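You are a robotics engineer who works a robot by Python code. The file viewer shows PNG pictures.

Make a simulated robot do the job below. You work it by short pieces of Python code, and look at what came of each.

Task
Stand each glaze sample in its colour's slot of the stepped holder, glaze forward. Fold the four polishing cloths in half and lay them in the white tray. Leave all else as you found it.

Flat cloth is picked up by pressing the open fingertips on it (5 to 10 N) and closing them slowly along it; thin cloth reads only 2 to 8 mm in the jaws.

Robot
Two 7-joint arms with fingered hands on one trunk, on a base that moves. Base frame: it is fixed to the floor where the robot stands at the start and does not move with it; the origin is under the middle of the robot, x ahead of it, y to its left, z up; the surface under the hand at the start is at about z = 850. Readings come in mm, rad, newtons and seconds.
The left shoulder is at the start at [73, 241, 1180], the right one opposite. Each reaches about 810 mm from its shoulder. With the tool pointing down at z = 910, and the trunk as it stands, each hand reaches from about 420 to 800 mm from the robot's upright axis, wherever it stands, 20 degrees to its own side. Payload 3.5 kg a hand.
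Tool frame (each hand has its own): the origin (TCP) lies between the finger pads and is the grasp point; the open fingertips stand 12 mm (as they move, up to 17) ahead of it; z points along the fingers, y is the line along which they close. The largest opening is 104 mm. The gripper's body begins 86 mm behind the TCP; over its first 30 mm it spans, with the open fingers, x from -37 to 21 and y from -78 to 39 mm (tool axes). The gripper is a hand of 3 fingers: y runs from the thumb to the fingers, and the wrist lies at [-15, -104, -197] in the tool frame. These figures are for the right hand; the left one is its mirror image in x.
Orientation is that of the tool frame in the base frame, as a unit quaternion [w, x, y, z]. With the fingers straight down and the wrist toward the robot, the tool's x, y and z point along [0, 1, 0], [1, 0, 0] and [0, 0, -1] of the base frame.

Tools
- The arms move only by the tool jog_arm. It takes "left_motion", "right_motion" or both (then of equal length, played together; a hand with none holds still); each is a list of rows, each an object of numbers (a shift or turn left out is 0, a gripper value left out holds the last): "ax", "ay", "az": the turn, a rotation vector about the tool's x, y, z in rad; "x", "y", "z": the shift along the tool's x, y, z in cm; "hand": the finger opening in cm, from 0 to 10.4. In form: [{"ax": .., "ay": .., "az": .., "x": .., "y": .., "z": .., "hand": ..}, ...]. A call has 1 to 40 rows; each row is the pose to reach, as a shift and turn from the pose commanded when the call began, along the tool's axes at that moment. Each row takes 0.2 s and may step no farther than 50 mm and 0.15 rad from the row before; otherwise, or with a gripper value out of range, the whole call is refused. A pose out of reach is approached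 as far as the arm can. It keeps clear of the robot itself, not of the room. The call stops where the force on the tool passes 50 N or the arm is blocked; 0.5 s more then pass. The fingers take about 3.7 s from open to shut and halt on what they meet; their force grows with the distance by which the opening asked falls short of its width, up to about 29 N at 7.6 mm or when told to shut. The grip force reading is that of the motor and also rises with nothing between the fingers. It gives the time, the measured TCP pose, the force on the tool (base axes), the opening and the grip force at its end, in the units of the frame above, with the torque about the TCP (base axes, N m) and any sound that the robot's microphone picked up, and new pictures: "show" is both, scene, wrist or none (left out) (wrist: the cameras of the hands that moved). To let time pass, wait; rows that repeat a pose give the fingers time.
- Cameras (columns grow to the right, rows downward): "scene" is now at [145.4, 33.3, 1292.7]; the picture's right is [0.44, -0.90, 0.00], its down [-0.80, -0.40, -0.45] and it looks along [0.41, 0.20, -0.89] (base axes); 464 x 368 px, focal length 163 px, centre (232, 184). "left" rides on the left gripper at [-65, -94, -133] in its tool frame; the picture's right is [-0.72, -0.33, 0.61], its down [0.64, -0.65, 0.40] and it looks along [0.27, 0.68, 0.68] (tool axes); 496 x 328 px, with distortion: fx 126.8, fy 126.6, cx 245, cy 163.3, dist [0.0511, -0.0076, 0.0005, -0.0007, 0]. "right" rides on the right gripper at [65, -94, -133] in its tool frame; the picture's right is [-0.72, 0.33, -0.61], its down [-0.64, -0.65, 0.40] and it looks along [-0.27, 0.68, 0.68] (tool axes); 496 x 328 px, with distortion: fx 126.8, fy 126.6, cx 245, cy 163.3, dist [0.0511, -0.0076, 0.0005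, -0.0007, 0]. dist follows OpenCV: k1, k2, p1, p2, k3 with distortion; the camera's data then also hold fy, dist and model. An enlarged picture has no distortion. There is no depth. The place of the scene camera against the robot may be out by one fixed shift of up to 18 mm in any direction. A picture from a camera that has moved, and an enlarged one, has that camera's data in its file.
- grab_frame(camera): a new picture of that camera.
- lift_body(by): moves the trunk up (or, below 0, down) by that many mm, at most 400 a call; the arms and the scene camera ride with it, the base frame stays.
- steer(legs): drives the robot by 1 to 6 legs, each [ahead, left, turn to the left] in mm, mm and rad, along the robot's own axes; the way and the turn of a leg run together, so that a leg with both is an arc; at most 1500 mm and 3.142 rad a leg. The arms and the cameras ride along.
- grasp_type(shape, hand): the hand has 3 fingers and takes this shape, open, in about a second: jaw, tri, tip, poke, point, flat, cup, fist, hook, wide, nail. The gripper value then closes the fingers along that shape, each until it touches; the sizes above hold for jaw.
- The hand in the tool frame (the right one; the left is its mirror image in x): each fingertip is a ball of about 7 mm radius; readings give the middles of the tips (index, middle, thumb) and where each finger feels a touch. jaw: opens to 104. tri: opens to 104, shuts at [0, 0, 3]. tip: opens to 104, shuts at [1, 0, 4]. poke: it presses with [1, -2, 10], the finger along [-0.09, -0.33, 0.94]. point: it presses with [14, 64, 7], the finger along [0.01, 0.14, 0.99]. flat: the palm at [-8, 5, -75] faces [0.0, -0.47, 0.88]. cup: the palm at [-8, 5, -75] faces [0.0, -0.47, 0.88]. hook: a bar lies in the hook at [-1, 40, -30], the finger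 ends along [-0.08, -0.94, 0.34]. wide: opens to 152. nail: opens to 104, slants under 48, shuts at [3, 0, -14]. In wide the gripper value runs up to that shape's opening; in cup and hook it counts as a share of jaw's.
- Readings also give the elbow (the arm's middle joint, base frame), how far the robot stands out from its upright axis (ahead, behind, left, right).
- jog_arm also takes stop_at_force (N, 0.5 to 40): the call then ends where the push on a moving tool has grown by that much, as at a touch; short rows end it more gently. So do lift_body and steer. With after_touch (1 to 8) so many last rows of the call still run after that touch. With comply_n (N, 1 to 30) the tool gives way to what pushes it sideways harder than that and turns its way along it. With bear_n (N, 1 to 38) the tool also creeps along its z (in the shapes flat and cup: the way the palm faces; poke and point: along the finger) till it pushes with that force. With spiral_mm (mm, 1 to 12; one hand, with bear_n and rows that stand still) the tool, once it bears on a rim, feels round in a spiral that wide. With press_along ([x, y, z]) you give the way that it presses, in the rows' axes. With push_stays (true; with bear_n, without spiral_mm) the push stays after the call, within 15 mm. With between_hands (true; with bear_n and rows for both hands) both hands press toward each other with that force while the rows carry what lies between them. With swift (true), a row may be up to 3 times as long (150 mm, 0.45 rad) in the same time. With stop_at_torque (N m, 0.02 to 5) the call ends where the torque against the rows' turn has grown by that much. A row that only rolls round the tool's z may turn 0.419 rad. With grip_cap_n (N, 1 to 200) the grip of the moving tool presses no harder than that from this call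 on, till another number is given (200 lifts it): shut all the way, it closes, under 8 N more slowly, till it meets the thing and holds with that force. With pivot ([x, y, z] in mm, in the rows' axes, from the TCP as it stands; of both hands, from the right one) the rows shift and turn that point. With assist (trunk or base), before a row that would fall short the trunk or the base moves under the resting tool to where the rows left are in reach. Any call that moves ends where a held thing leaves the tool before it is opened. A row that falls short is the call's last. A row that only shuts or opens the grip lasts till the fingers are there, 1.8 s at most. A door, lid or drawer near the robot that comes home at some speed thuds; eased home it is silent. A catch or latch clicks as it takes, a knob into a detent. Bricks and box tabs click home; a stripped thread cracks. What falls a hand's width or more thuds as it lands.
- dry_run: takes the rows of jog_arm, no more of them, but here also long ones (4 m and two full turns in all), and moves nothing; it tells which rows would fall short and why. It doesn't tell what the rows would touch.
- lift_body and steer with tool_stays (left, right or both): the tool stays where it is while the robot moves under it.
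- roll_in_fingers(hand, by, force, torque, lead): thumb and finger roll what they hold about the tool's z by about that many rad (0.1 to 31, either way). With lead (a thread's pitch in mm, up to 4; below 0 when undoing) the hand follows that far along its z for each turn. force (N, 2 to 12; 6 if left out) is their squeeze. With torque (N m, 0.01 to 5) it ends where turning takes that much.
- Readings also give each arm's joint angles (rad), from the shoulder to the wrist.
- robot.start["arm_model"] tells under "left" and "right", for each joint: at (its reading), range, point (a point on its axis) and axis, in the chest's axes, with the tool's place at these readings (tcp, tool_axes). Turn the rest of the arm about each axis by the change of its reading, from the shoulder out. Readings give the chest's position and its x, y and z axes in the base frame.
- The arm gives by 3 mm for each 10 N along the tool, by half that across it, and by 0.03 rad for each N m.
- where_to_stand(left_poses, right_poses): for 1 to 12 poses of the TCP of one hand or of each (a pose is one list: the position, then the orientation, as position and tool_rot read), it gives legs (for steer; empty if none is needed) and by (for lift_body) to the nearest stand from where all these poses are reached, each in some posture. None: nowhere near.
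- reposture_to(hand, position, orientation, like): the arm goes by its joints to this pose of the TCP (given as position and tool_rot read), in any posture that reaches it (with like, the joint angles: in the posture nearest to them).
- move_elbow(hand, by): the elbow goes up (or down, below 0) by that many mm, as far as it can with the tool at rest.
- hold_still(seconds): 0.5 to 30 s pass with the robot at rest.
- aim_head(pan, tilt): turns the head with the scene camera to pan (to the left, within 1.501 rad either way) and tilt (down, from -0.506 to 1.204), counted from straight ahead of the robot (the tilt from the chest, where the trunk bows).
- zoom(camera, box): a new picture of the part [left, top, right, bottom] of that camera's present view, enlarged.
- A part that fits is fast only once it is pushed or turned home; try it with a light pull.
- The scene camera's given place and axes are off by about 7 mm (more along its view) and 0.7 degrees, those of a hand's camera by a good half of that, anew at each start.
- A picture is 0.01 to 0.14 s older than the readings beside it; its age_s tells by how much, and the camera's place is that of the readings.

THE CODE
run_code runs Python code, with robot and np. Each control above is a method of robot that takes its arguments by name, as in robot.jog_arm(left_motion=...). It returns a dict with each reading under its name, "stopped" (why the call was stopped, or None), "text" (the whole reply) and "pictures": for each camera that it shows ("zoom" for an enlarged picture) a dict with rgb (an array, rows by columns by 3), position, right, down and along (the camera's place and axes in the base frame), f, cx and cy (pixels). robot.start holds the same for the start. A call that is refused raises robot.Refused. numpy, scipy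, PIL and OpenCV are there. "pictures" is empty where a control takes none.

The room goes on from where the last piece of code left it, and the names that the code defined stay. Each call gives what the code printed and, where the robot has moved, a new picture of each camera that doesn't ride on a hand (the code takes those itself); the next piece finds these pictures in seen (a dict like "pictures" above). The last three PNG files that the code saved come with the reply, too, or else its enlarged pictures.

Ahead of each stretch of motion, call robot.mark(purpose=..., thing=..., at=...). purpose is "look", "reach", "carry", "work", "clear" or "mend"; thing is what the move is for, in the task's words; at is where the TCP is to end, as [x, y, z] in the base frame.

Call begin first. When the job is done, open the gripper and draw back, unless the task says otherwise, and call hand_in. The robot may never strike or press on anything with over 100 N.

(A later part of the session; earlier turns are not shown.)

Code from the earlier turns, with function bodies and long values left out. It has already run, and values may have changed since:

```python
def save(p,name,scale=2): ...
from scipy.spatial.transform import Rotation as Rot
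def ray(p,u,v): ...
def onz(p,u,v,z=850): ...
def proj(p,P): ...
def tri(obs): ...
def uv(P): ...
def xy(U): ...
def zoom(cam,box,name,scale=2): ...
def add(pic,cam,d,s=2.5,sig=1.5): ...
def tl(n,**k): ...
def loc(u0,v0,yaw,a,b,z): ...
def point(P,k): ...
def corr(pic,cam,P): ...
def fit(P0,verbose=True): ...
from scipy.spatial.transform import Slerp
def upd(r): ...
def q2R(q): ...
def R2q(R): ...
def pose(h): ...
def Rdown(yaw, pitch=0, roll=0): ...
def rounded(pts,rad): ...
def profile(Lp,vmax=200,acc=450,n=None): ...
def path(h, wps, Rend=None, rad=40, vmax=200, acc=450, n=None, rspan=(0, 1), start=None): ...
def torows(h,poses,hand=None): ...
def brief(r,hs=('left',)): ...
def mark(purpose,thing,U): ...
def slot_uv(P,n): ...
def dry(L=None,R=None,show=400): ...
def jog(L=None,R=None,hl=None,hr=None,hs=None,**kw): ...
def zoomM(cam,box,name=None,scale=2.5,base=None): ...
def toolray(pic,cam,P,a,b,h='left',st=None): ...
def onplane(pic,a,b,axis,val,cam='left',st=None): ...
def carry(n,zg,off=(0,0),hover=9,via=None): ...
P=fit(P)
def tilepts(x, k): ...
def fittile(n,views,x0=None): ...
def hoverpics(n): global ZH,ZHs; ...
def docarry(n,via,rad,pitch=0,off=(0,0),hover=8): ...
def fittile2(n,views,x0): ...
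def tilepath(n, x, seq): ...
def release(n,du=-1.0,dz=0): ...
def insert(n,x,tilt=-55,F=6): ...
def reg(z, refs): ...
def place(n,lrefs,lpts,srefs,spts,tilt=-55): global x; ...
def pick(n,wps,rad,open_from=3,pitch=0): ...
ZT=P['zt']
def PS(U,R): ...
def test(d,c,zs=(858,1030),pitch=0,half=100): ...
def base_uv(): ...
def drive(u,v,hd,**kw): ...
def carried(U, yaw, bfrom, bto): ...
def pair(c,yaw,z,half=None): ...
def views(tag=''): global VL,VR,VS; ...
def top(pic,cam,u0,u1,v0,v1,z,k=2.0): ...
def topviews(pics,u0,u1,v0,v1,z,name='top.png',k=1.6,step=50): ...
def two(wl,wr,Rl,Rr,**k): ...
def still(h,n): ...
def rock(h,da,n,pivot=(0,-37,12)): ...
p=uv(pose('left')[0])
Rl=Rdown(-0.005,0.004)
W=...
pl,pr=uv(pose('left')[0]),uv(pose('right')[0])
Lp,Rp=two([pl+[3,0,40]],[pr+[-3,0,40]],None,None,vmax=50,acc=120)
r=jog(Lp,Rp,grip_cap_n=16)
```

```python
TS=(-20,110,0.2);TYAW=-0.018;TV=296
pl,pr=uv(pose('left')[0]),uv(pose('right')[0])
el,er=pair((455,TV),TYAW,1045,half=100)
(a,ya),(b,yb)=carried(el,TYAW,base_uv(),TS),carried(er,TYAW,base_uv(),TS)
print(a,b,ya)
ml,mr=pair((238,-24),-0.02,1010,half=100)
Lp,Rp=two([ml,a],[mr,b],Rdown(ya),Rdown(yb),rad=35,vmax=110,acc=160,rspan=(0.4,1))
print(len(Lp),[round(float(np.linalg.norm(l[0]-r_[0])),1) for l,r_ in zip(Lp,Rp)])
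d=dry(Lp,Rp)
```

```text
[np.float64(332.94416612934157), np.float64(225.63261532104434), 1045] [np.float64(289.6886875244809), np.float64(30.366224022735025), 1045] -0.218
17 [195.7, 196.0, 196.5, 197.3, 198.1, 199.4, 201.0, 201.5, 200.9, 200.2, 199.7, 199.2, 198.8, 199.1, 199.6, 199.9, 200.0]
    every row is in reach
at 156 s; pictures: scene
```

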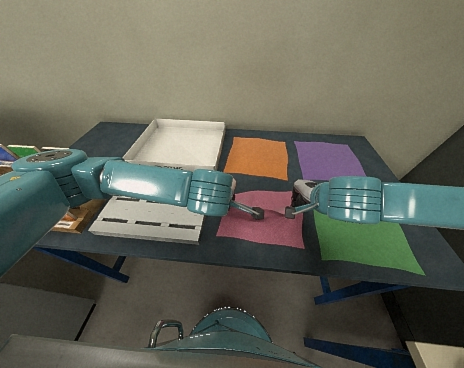

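```python
def pairstate():
    pl,pr=uv(pose('left')[0]),uv(pose('right')[0]);d=pl-pr
    return (pl+pr)/2,np.arctan2(-d[0],d[1]),np.linalg.norm(d[:2])/2,d[2]
def pairpath(wps,yaw,half=None,pitch=0,rad=35,vmax=110,acc=160,span=(0.3,1),pspan=None,n=None,handyaw=None):
    c0,y0,h0,dz0=pairstate();half=h0 if half is None else half
    C=rounded([c0]+[np.array(w,float) for w in wps],rad);d=np.r_[0,np.cumsum(np.linalg.norm(np.diff(C,axis=0),axis=1))]
    f=profile(d[-1],vmax,acc,n);Cs=np.stack([np.interp(f*d[-1],d,C[:,i]) for i in range(3)],1)
    g=np.clip((f-span[0])/(span[1]-span[0]),0,1);pspan=span if pspan is None else pspan;gp=np.clip((f-pspan[0])/(pspan[1]-pspan[0]),0,1)
    Re=Rdown(yaw if handyaw is None else handyaw,pitch);sl=[Slerp([0,1],Rot.concatenate([pose(h)[1],Re])) for h in ('left','right')]
    L=[];R=[]
    for c,gi,gpi,fi in zip(Cs,g,gp,f):
        a,b=pair(c,y0+(yaw-y0)*gi,c[2],h0+(half-h0)*gi);a[2]+=dz0/2*(1-fi);b[2]-=dz0/2*(1-fi)
        L.append((xy(a),sl[0](float(gpi))));R.append((xy(b),sl[1](float(gpi))))
    return L,R
cT,yT=carried([455,TV,1045],TYAW,base_uv(),TS)
c0=pairstate()[0]
Lp,Rp=pairpath([[c0[0],c0[1],1015],cT],yT,half=100,span=(0.35,1))
d=dry(Lp,Rp)
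if 'every row is in reach' in d['text']:
    mark('work','pink polishing cloth',uv(Lp[-1][0]))
    r=jog(Lp,Rp)
    print(r['left_fingertips'],r['right_fingertips'])
    print('elbow at tray stand',carried(uv(r['left_elbow']),0,TS,base_uv()))
    views()
```

```text
every row is in reach
t 160.1 stopped: None
  left uvz [ 332.8  225.7 1044.6] rot(mrad) [  4.4  -0.9 216.3] F [ 0.2 -0.8 -0.3] M [87. 21. 40.] gap 3.4 grip 15.6 elbow [  90.   494.3 1180. ]
  right uvz [ 289.9   30.4 1044.8] rot(mrad) [ -2.8  -0.3 213.5] F [ 0.4 -0.1  0.5] M [ 6. 70. 10.] gap 0.0 grip 16.3 elbow [ 173. -242. 1244.]
   ["left joints allow a turn about the tool's z of: [3.142, -2.793]", "right joints allow a turn about the tool's z of: [1.92, -1.222]"]
[[-4.6, 7.9, 4.4], [10.3, 1.8, 1.2], [-0.9, -3.9, 1.8]] [[5.0, -7.0, 0.3], [-11.5, 8.9, 3.0], [-4.7, 3.2, -1.1]]
elbow at tray stand ([np.float64(165.36692491627807), np.float64(611.0435042459716), np.float64(1180.0)], np.float64(0.2))
at 160 s; pictures: scene, scene.png, left.png, right.png
```

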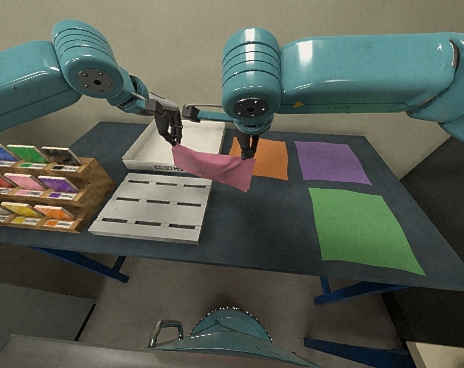

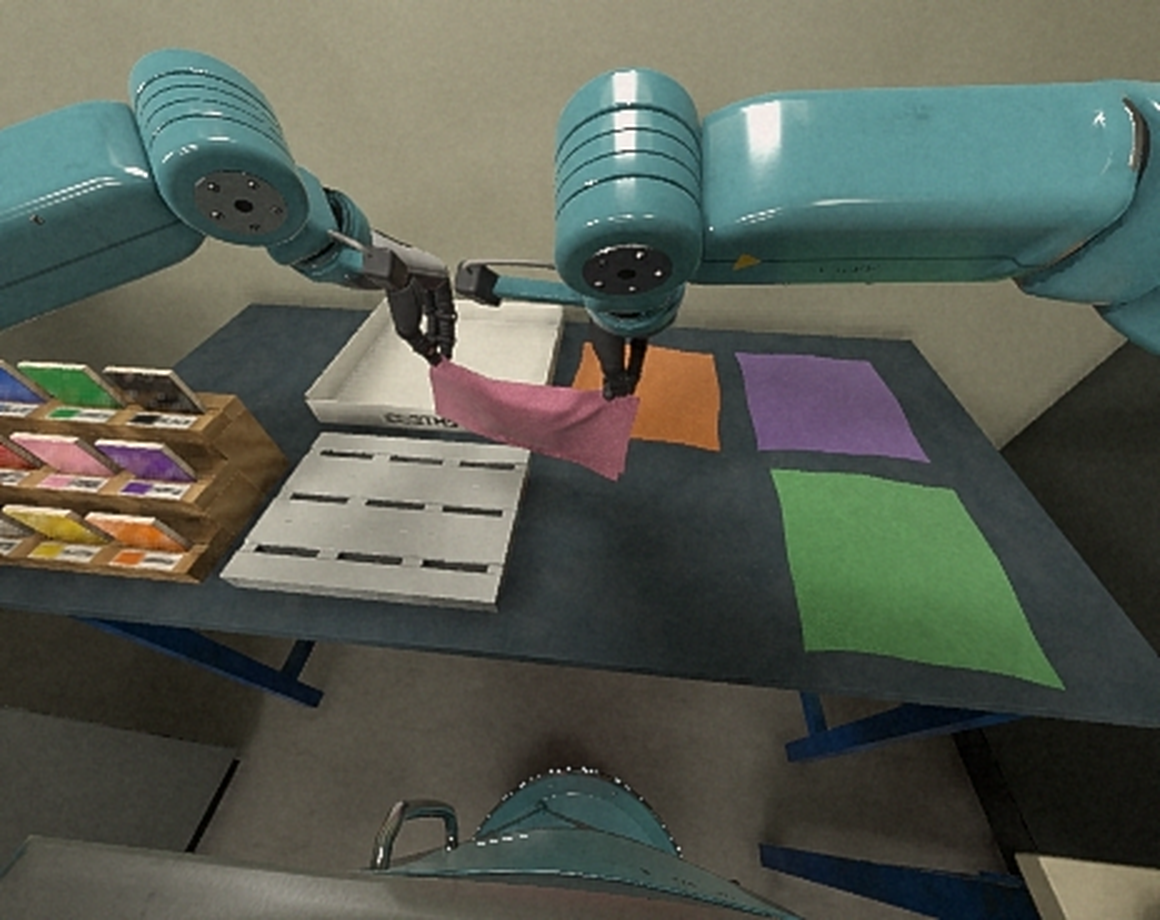

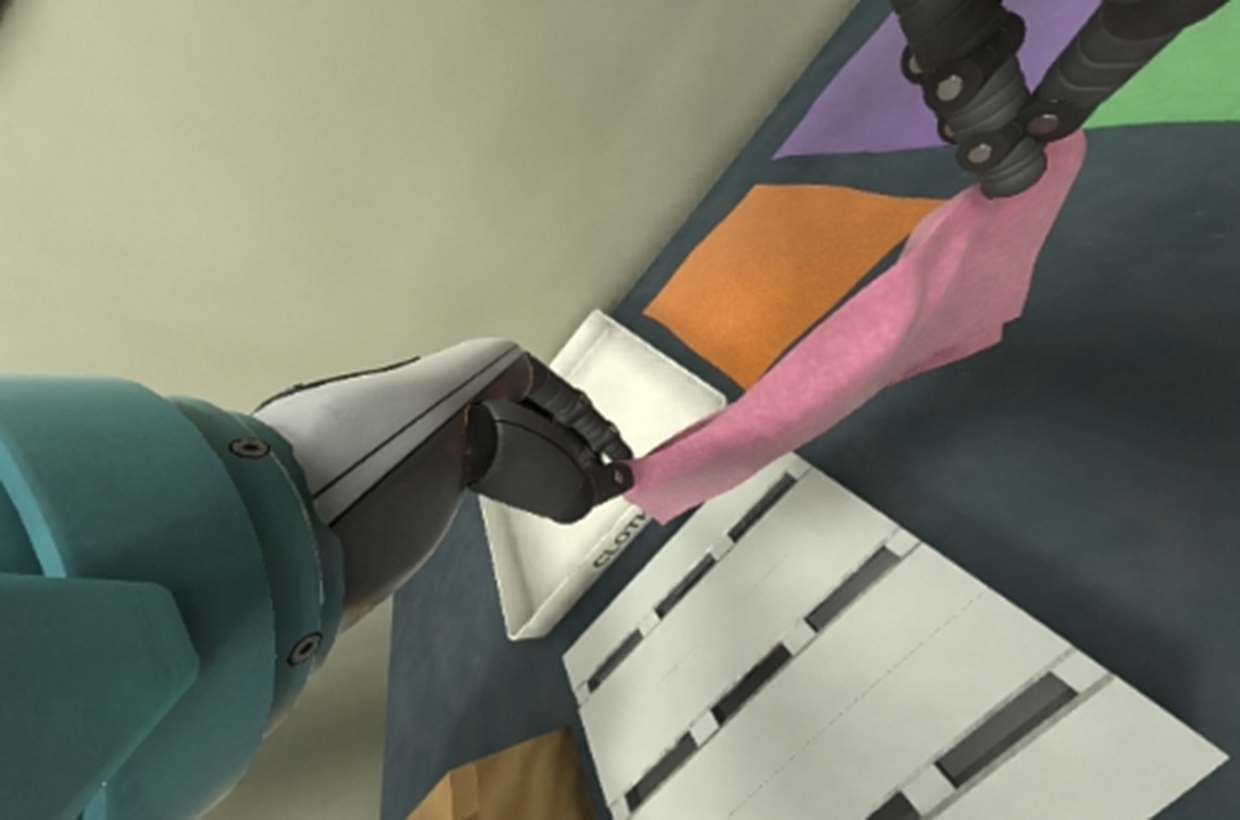

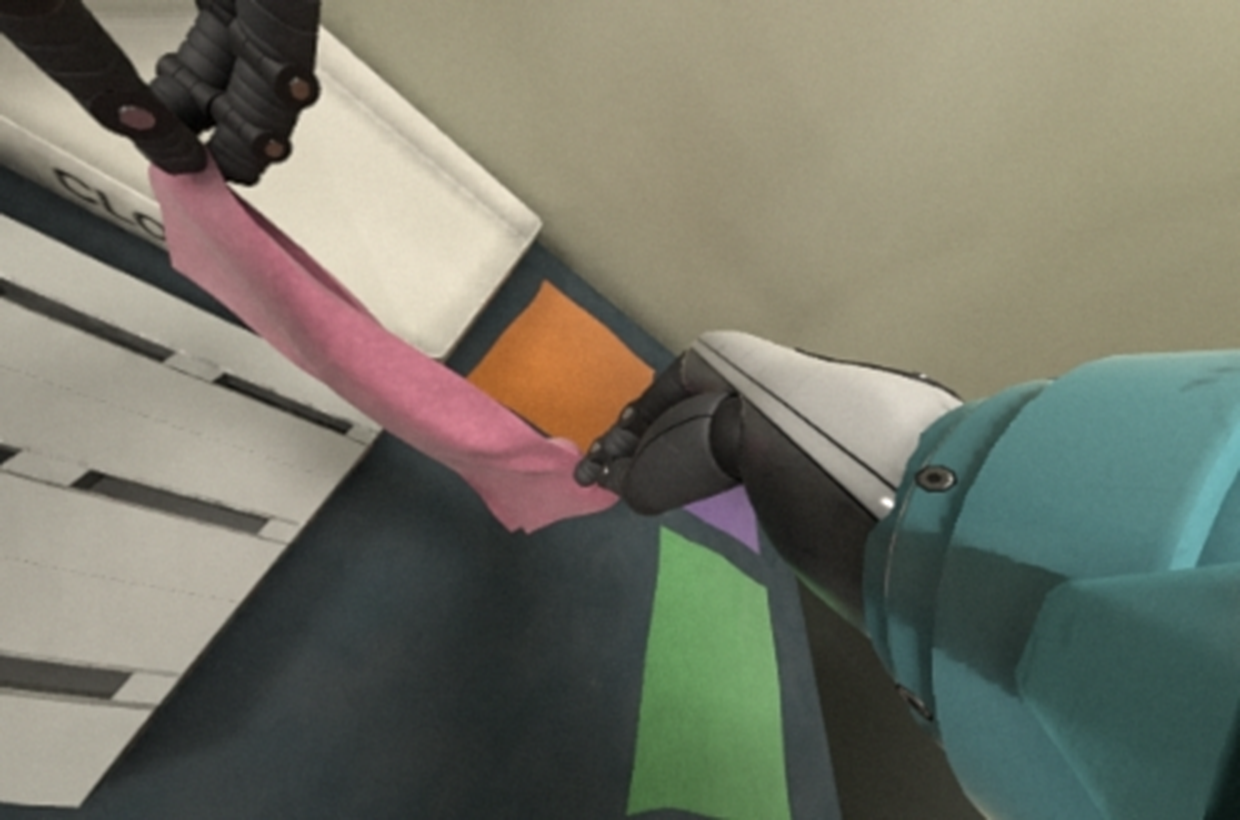

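```python
cl,cr,cs=corr(VL,'left',P),corr(VR,'right',P),corr(VS,'scene',P)
def T3(l=None,r=None,s=None):
    X,e=tri([(c,q[0]/2.5,q[1]/2.5) for c,q in ((cl,l),(cr,r),(cs,s)) if q is not None]);return uv(X),e
print(T3((1002,341),(512,531),(620,480)),T3((662,524),(172,264),(434,413)),T3((1022,317),(527,532)))
mark('carry','pink polishing cloth',el)
r=upd(robot.move_elbow(hand='left',by=80));brief(r)
r=drive(*TS)
r=upd(robot.aim_head(pan=0.15,tilt=0.75))
views()
```

```text
(array([283.8,  20.8, 907.2]), [1.7, 0.9, 1.4]) (array([343.2, 258.9, 946.4]), [1.7, 1.3, 2.8]) (array([280.9,  16.9, 927.4]), [1.3, 1.3])
t 161.4 stopped: None
  left uvz [ 332.4  225.4 1044.8] rot(mrad) [  4.4  -0.9 214.9] F [ 0.6  0.4 -0.6] M [-83.  39. -50.] gap 2.7 grip 16.1 elbow [  76.5  493.3 1255. ]
t 163.2 stopped: None
  left uvz [ 453.1  398.5 1044.2] rot(mrad) [ 3.1 -2.5 11. ] F [ 0.2 -0.   0. ] M [-11.  43.   0.] gap 2.7 grip 16.1 elbow [ 147.6  608.4 1255. ]
  right uvz [ 450.9  198.9 1044.6] rot(mrad) [ 2.8  0.3 16.6] F [0.5 0.3 0.3] M [-45.  72. -10.] gap 0.0 grip 15.8 elbow [ 391.8  -90.5 1244. ]
base [-24.8 106.9] 0.202
at 165 s; pictures: scene, scene.png, left.png, right.png
```

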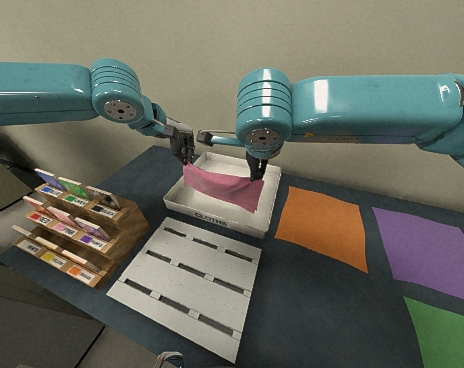

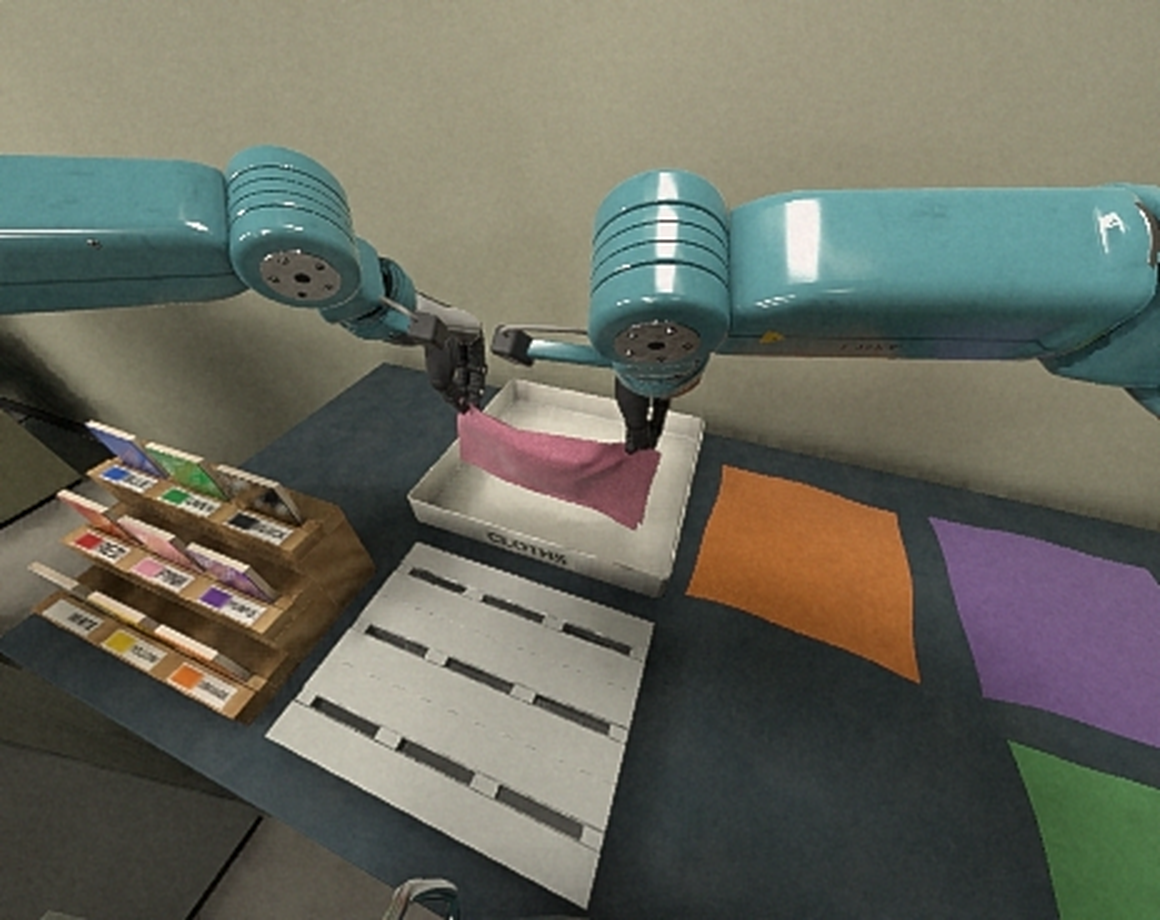

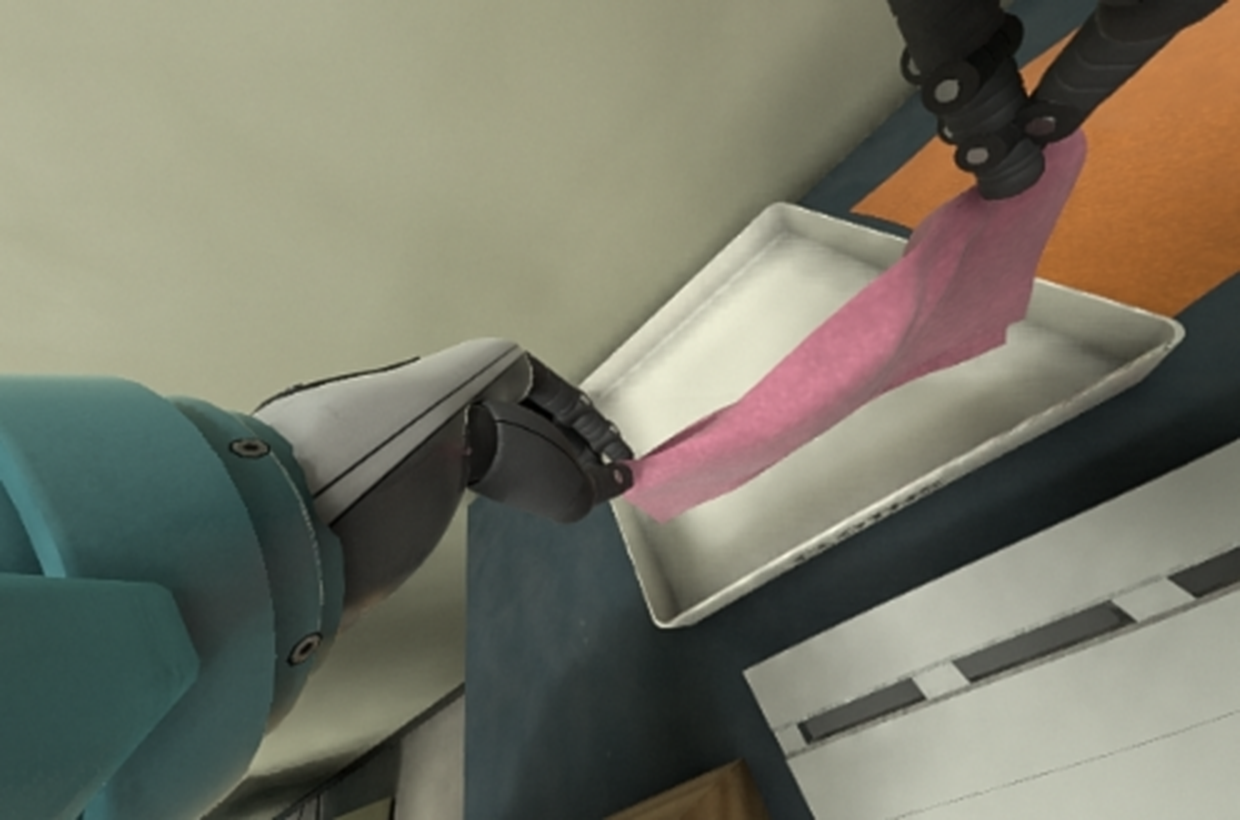

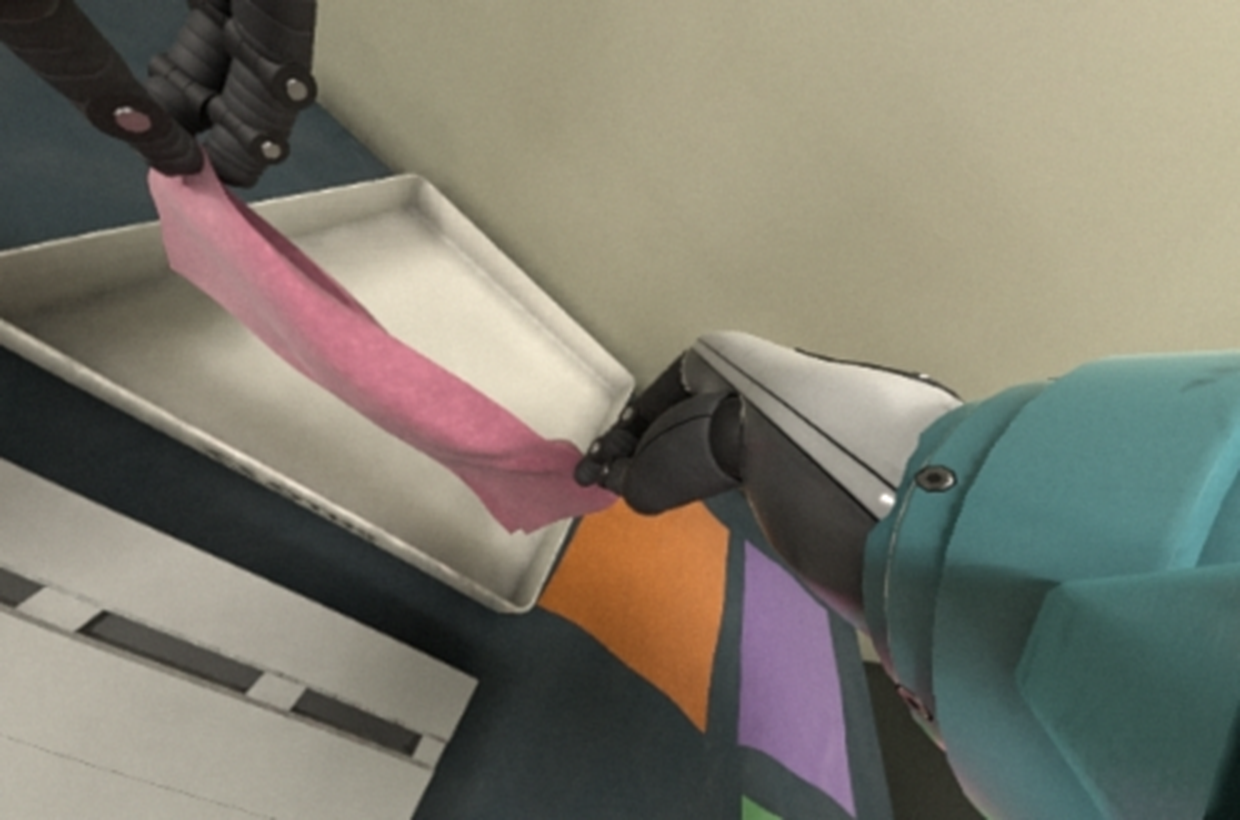

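```python
Lp,Rp=pairpath([[418,TV,998],[548,TV,870]],0.06,half=100,rad=14,vmax=70,acc=120,span=(0.0,0.3),handyaw=TYAW)
print(len(Lp));print(np.array([uv(p) for p,_ in Rp])[::2])
d=dry(Lp,Rp)
if 'every row is in reach' in d['text']:
    mark('carry','pink polishing cloth',uv(Lp[-1][0]))
    r=jog(Lp,Rp,stop_at_force=None) if False else jog(Lp,Rp)
    views()
```

```text
20
[[ 449.7  198.8 1043.2]
 [ 440.6  197.9 1028. ]
 [ 427.6  196.6 1005.3]
 [ 440.3  196.2  982.1]
 [ 460.   196.2  962.6]
 [ 479.8  196.2  943.2]
 [ 499.5  196.2  923.7]
 [ 519.2  196.2  904.3]
 [ 539.   196.2  884.8]
 [ 552.3  196.2  871.6]]
    every row is in reach
t 169.4 stopped: None
  left uvz [541.9 395.6 869.5] rot(mrad) [ 1.6 -1.2 19.4] F [-0.3 -0.   0.6] M [ 2. 10. 10.] gap 2.7 grip 15.8 elbow [ 223.5  558.5 1171. ]
  right uvz [554.  196.4 869.9] rot(mrad) [ 2.8  0.3 16.6] F [-0.1  0.6  1.1] M [-110.   56.  -20.] gap 0.0 grip 15.8 elbow [ 396.3  -79.2 1148. ]
   ["left joints allow a turn about the tool's z of: [0.349, -1.92]", "right joints allow a turn about the tool's z of: [1.047, -1.047]"]
at 170 s; pictures: scene, scene.png, left.png, right.png
```

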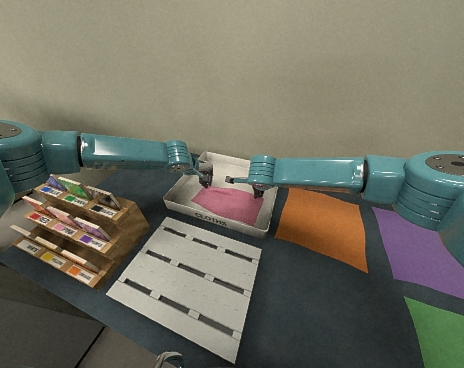

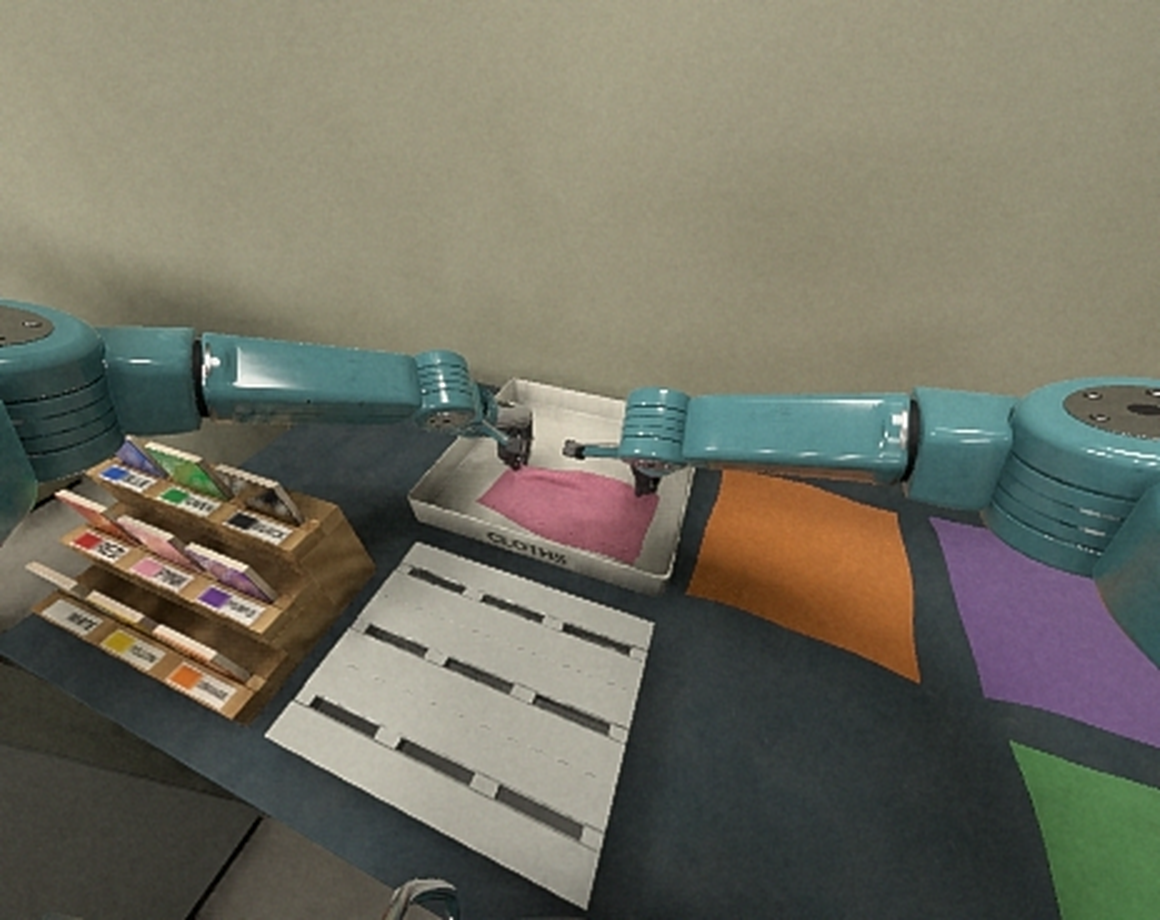

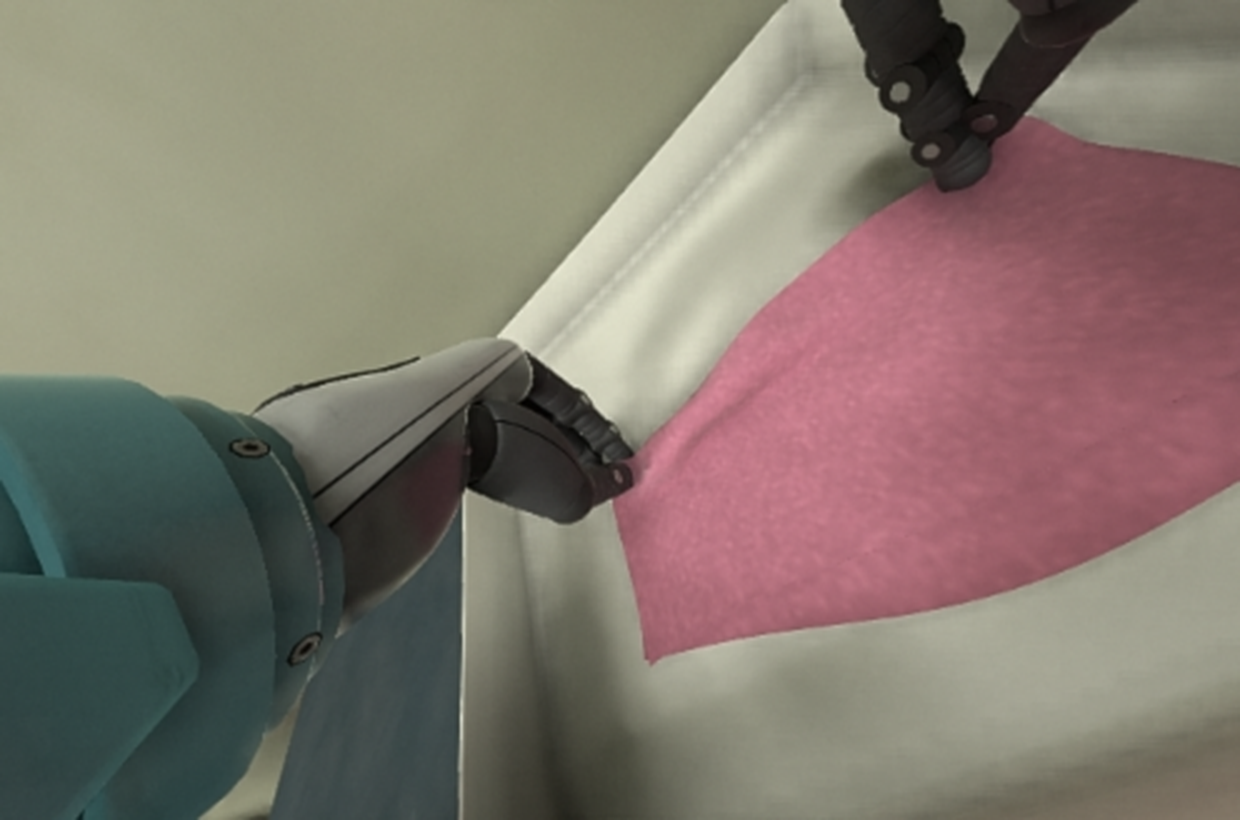

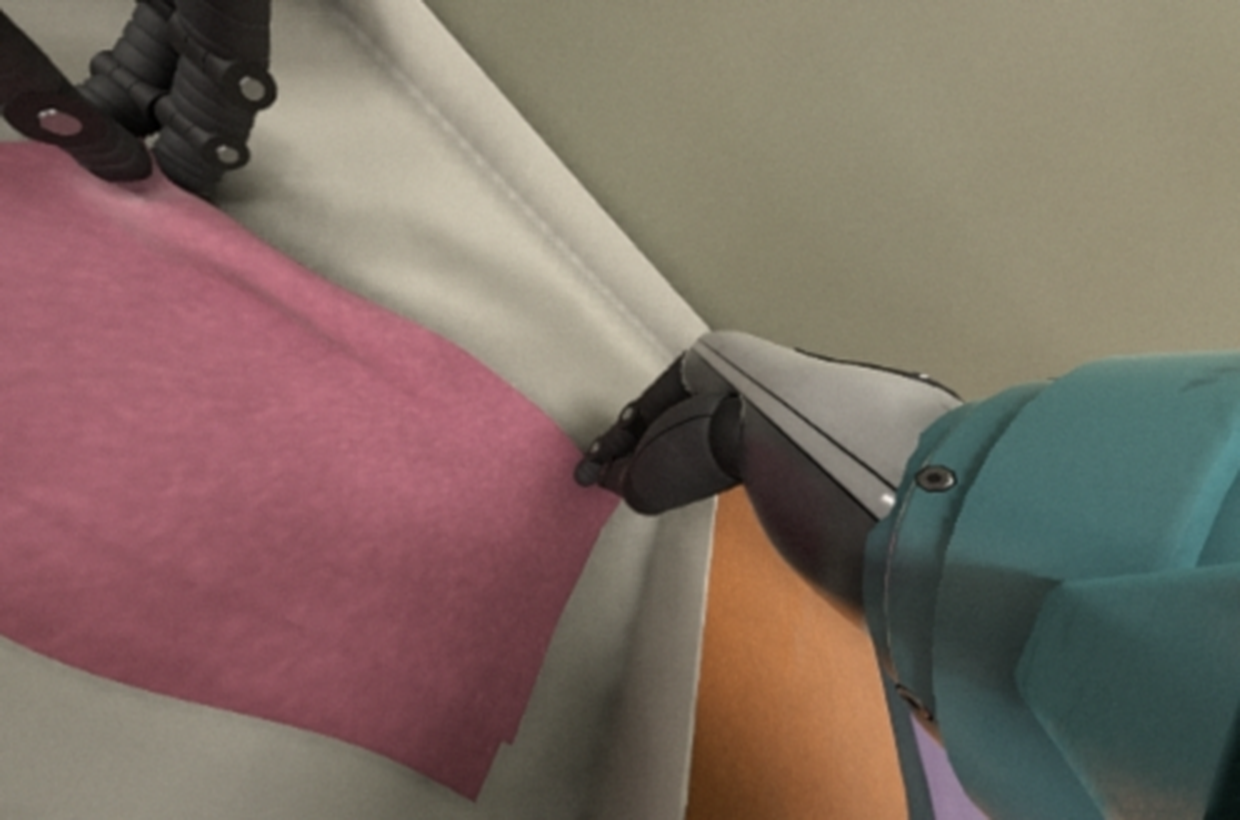

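```python
pl,pr=uv(pose('left')[0]),uv(pose('right')[0])
mark('clear','pink polishing cloth',pl+[10,0,70])
Lp,Rp=pairpath([pairstate()[0]+[12,0,70]],pairstate()[1],vmax=70,acc=150,handyaw=TYAW)
n=len(Lp)
r=jog(still('left',2)+Lp,still('right',2)+Rp,hl=[32,32]+[60]*n,hr=[32,32]+[60]*n)
views()
topviews([(VS,'scene'),(VL,'left'),(VR,'right')],390,740,120,510,ZT+6,k=1.4)
save(VL,'left.png',2.5);save(VR,'right.png',2.5)
```

```text
t 173.4 stopped: None
  left uvz [553.5 395.7 940.3] rot(mrad) [ 1.6 -1.2 19.4] F [-0.  -0.5  0.3] M [41.  1. 30.] gap 59.3 grip 0.0 elbow [ 221.5  558.9 1207. ]
  right uvz [565.3 196.3 940. ] rot(mrad) [ 2.8  0.3 16.6] F [-0.1  0.2  0.3] M [-41.  -1. -20.] gap 59.3 grip 0.0 elbow [ 397.9  -85.7 1186. ]
   ["left joints allow a turn about the tool's z of: [1.396, -1.92]", "right joints allow a turn about the tool's z of: [1.047, -1.047]"]
at 173 s; pictures: scene, top.png, left.png, right.png
```

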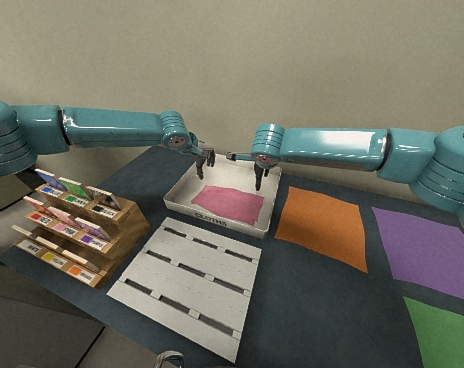

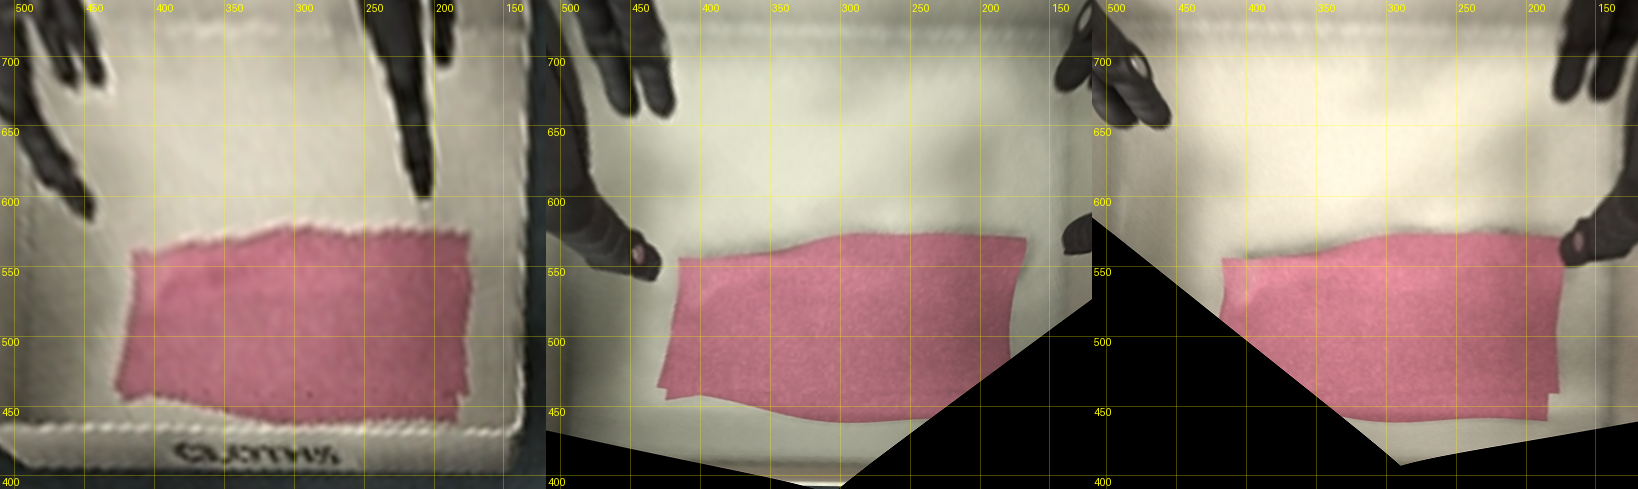

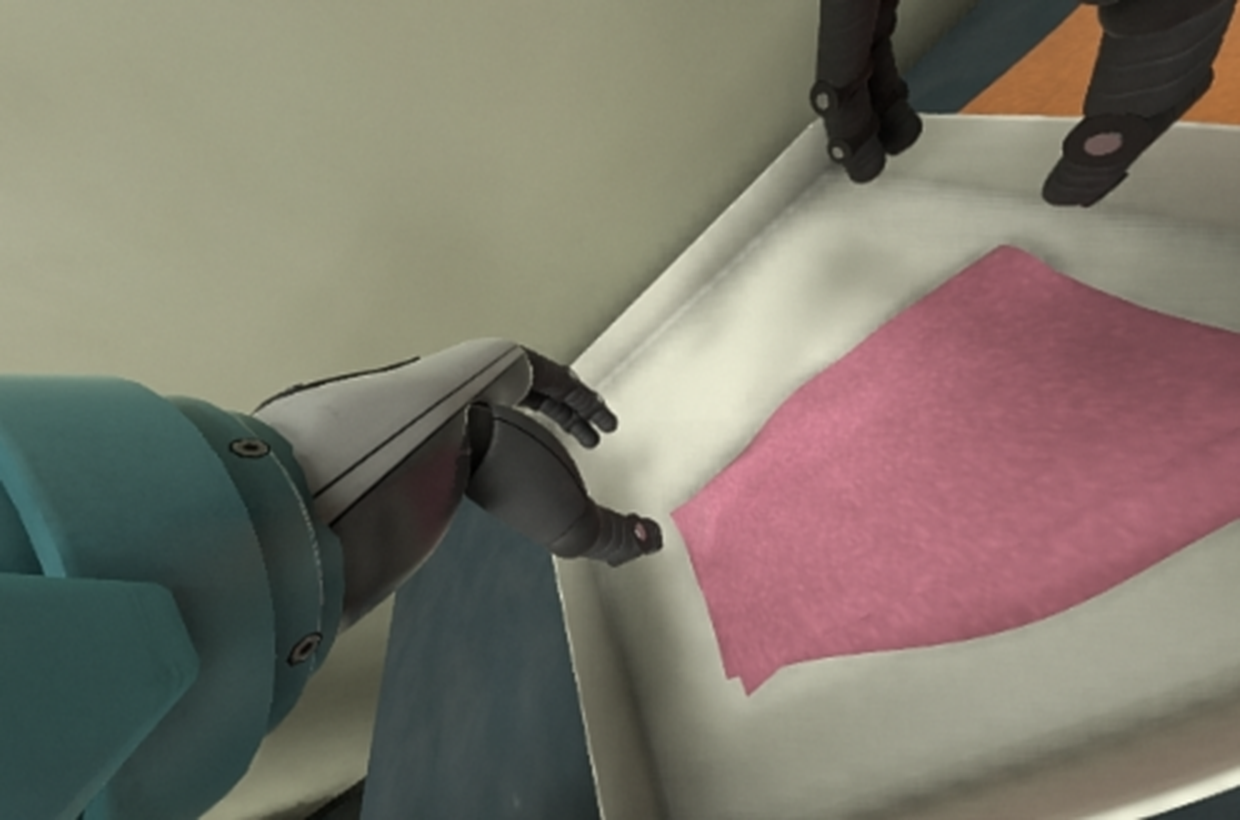

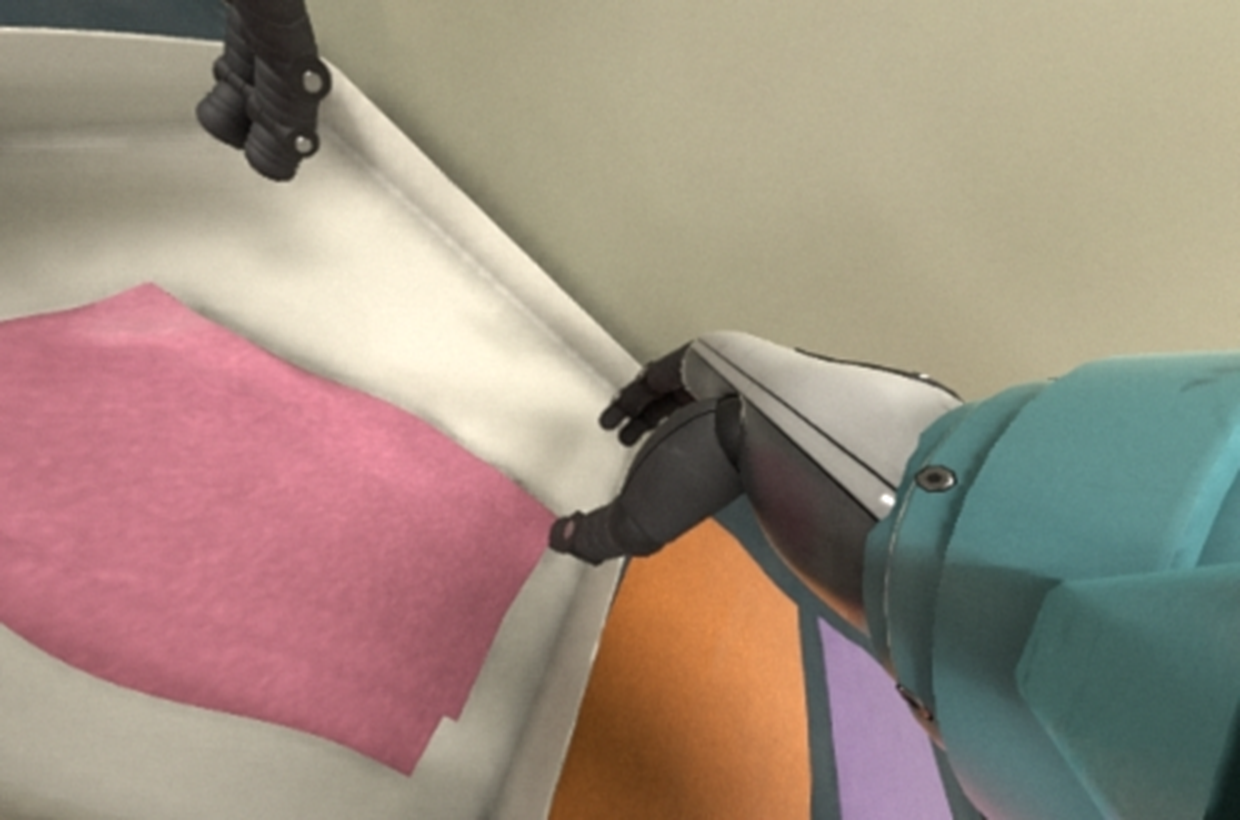

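```python
Za=zoomM('left',[255,170,365,290],'z1.png',base=VL)
Zb=zoomM('scene',[180,170,280,235],'z2.png',base=VS)
topviews([(VS,'scene'),(VR,'right')],380,700,-480,135,ZT+1,k=1.3)
```

```text
at 173 s; pictures: z1.png, z2.png, top.png
```

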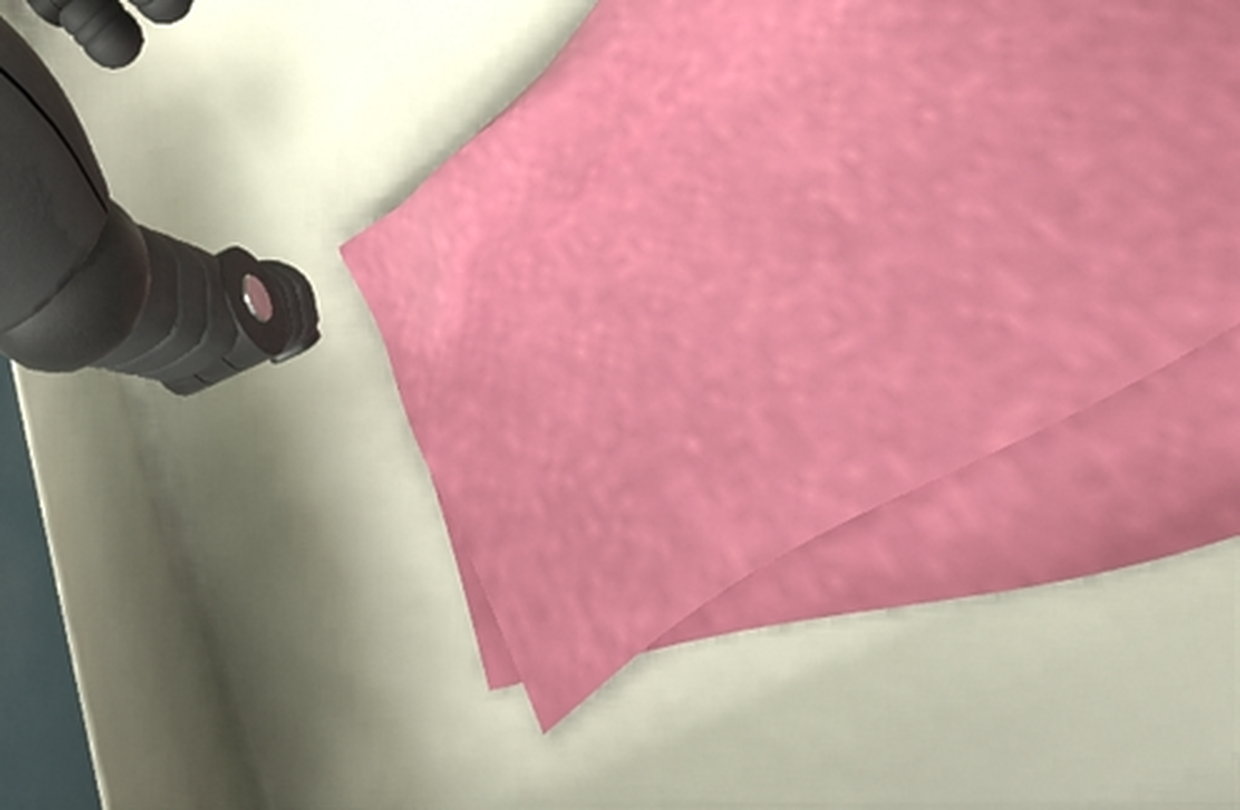

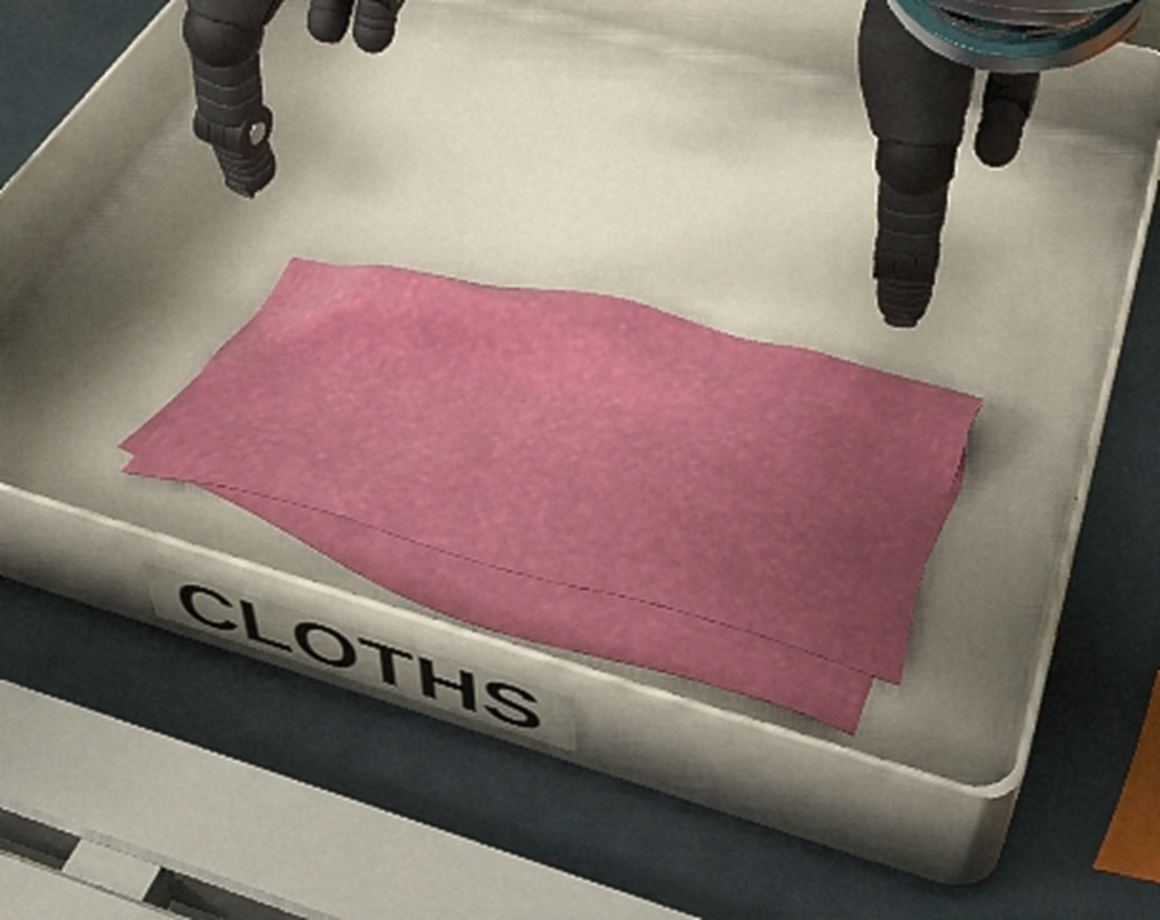

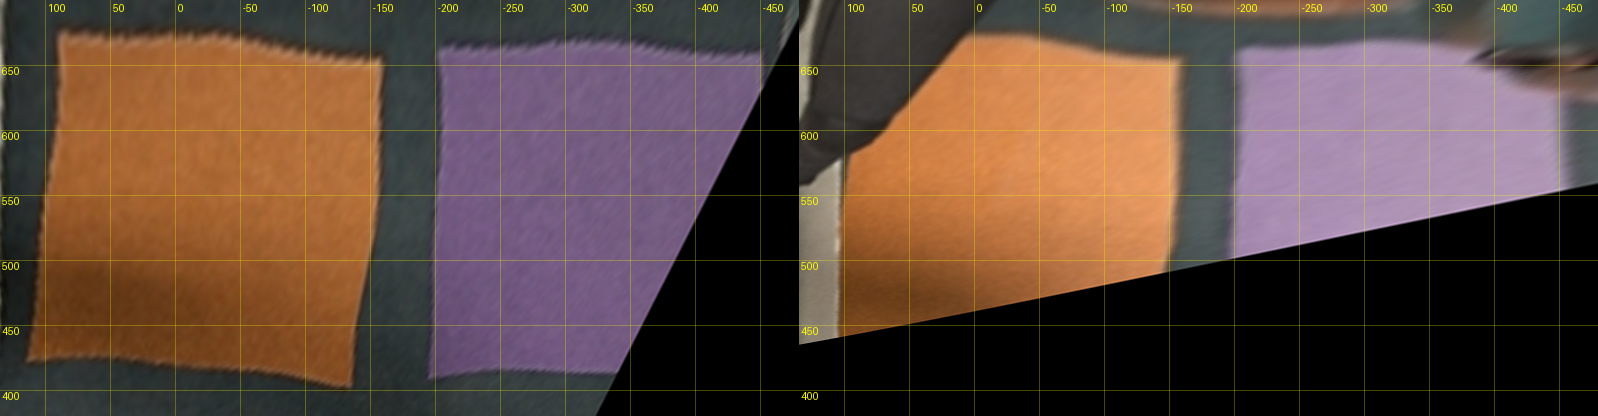

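```python
def setdown(name,c,yaw,wps,op=64,rad=25,pitch=0.004):
    Lp,Rp=pairpath(wps+[[c[0],c[1],864]],yaw,half=100,pitch=pitch,rad=rad,vmax=170,acc=260,span=(0,0.75))
    d=dry(Lp,Rp)
    if 'every row is in reach' not in d['text']: raise RuntimeError('reach')
    mark('reach',name+' polishing cloth',uv(Lp[-1][0]))
    r=jog(Lp,Rp,hl=op,hr=op,grip_cap_n=14)
    r=jog(still('left',4),still('right',4),bear_n=7)
    print(r['left_fingertips'],r['right_fingertips']);return r
r=setdown('orange',(539,-24),-0.085,[[539,-24,945]])
views()
topviews([(VS,'scene'),(VL,'left'),(VR,'right')],385,700,-180,135,ZT+1)
```

```text
every row is in reach
t 176.9 stopped: None
  left uvz [549.4  76.3 862.9] rot(mrad) [ 3.7  4.7 80.4] F [0.3 0.5 0.6] M [-75.  78. -30.] gap 63.8 grip 0.0 elbow [ 289.   326.4 1103. ]
  right uvz [ 530.6 -123.9  864. ] rot(mrad) [ 0.3 -2.8 87.5] F [0.  0.5 0.6] M [-66.  25. -20.] gap 64.2 grip 0.1 elbow [ 288. -350. 1165.]
   ["left joints allow a turn about the tool's z of: [1.222, -0.349]", "right joints allow a turn about the tool's z of: [5.236, -0.698]"]
t 177.8 stopped: None
  left uvz [549.3  76.  861.8] rot(mrad) [-1.9  4.1 79.1] F [0.6 0.5 7.7] M [ 75. 106.  50.] gap 63.8 grip 0.1 elbow [ 288.7  325.4 1102. ]
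  right uvz [ 531.  -123.7  861.6] rot(mrad) [-1.2 -1.6 90.4] F [ 0.  -0.7  8. ] M [-129.  111. -100.] gap 64.6 grip 0.1 elbow [ 288.2 -349.  1164. ]
   ['left_mean force: [0.78, 0.76, 5.27]', 'right_mean force: [0.21, -0.22, 4.95]', "left joints allow a turn about the tool's z of: [1.047, -0.349]", "right joints allow a turn about the tool's z of: [5.236, -0.698]"]
[[-6.6, 38.9, 3.9], [11.4, 39.1, 2.7], [-0.3, -39.7, 2.5]] [[5.7, 38.9, 3.9], [-11.1, 38.7, 3.4], [0.6, -39.9, 2.9]]
at 178 s; pictures: scene, left.png, right.png, top.png
```

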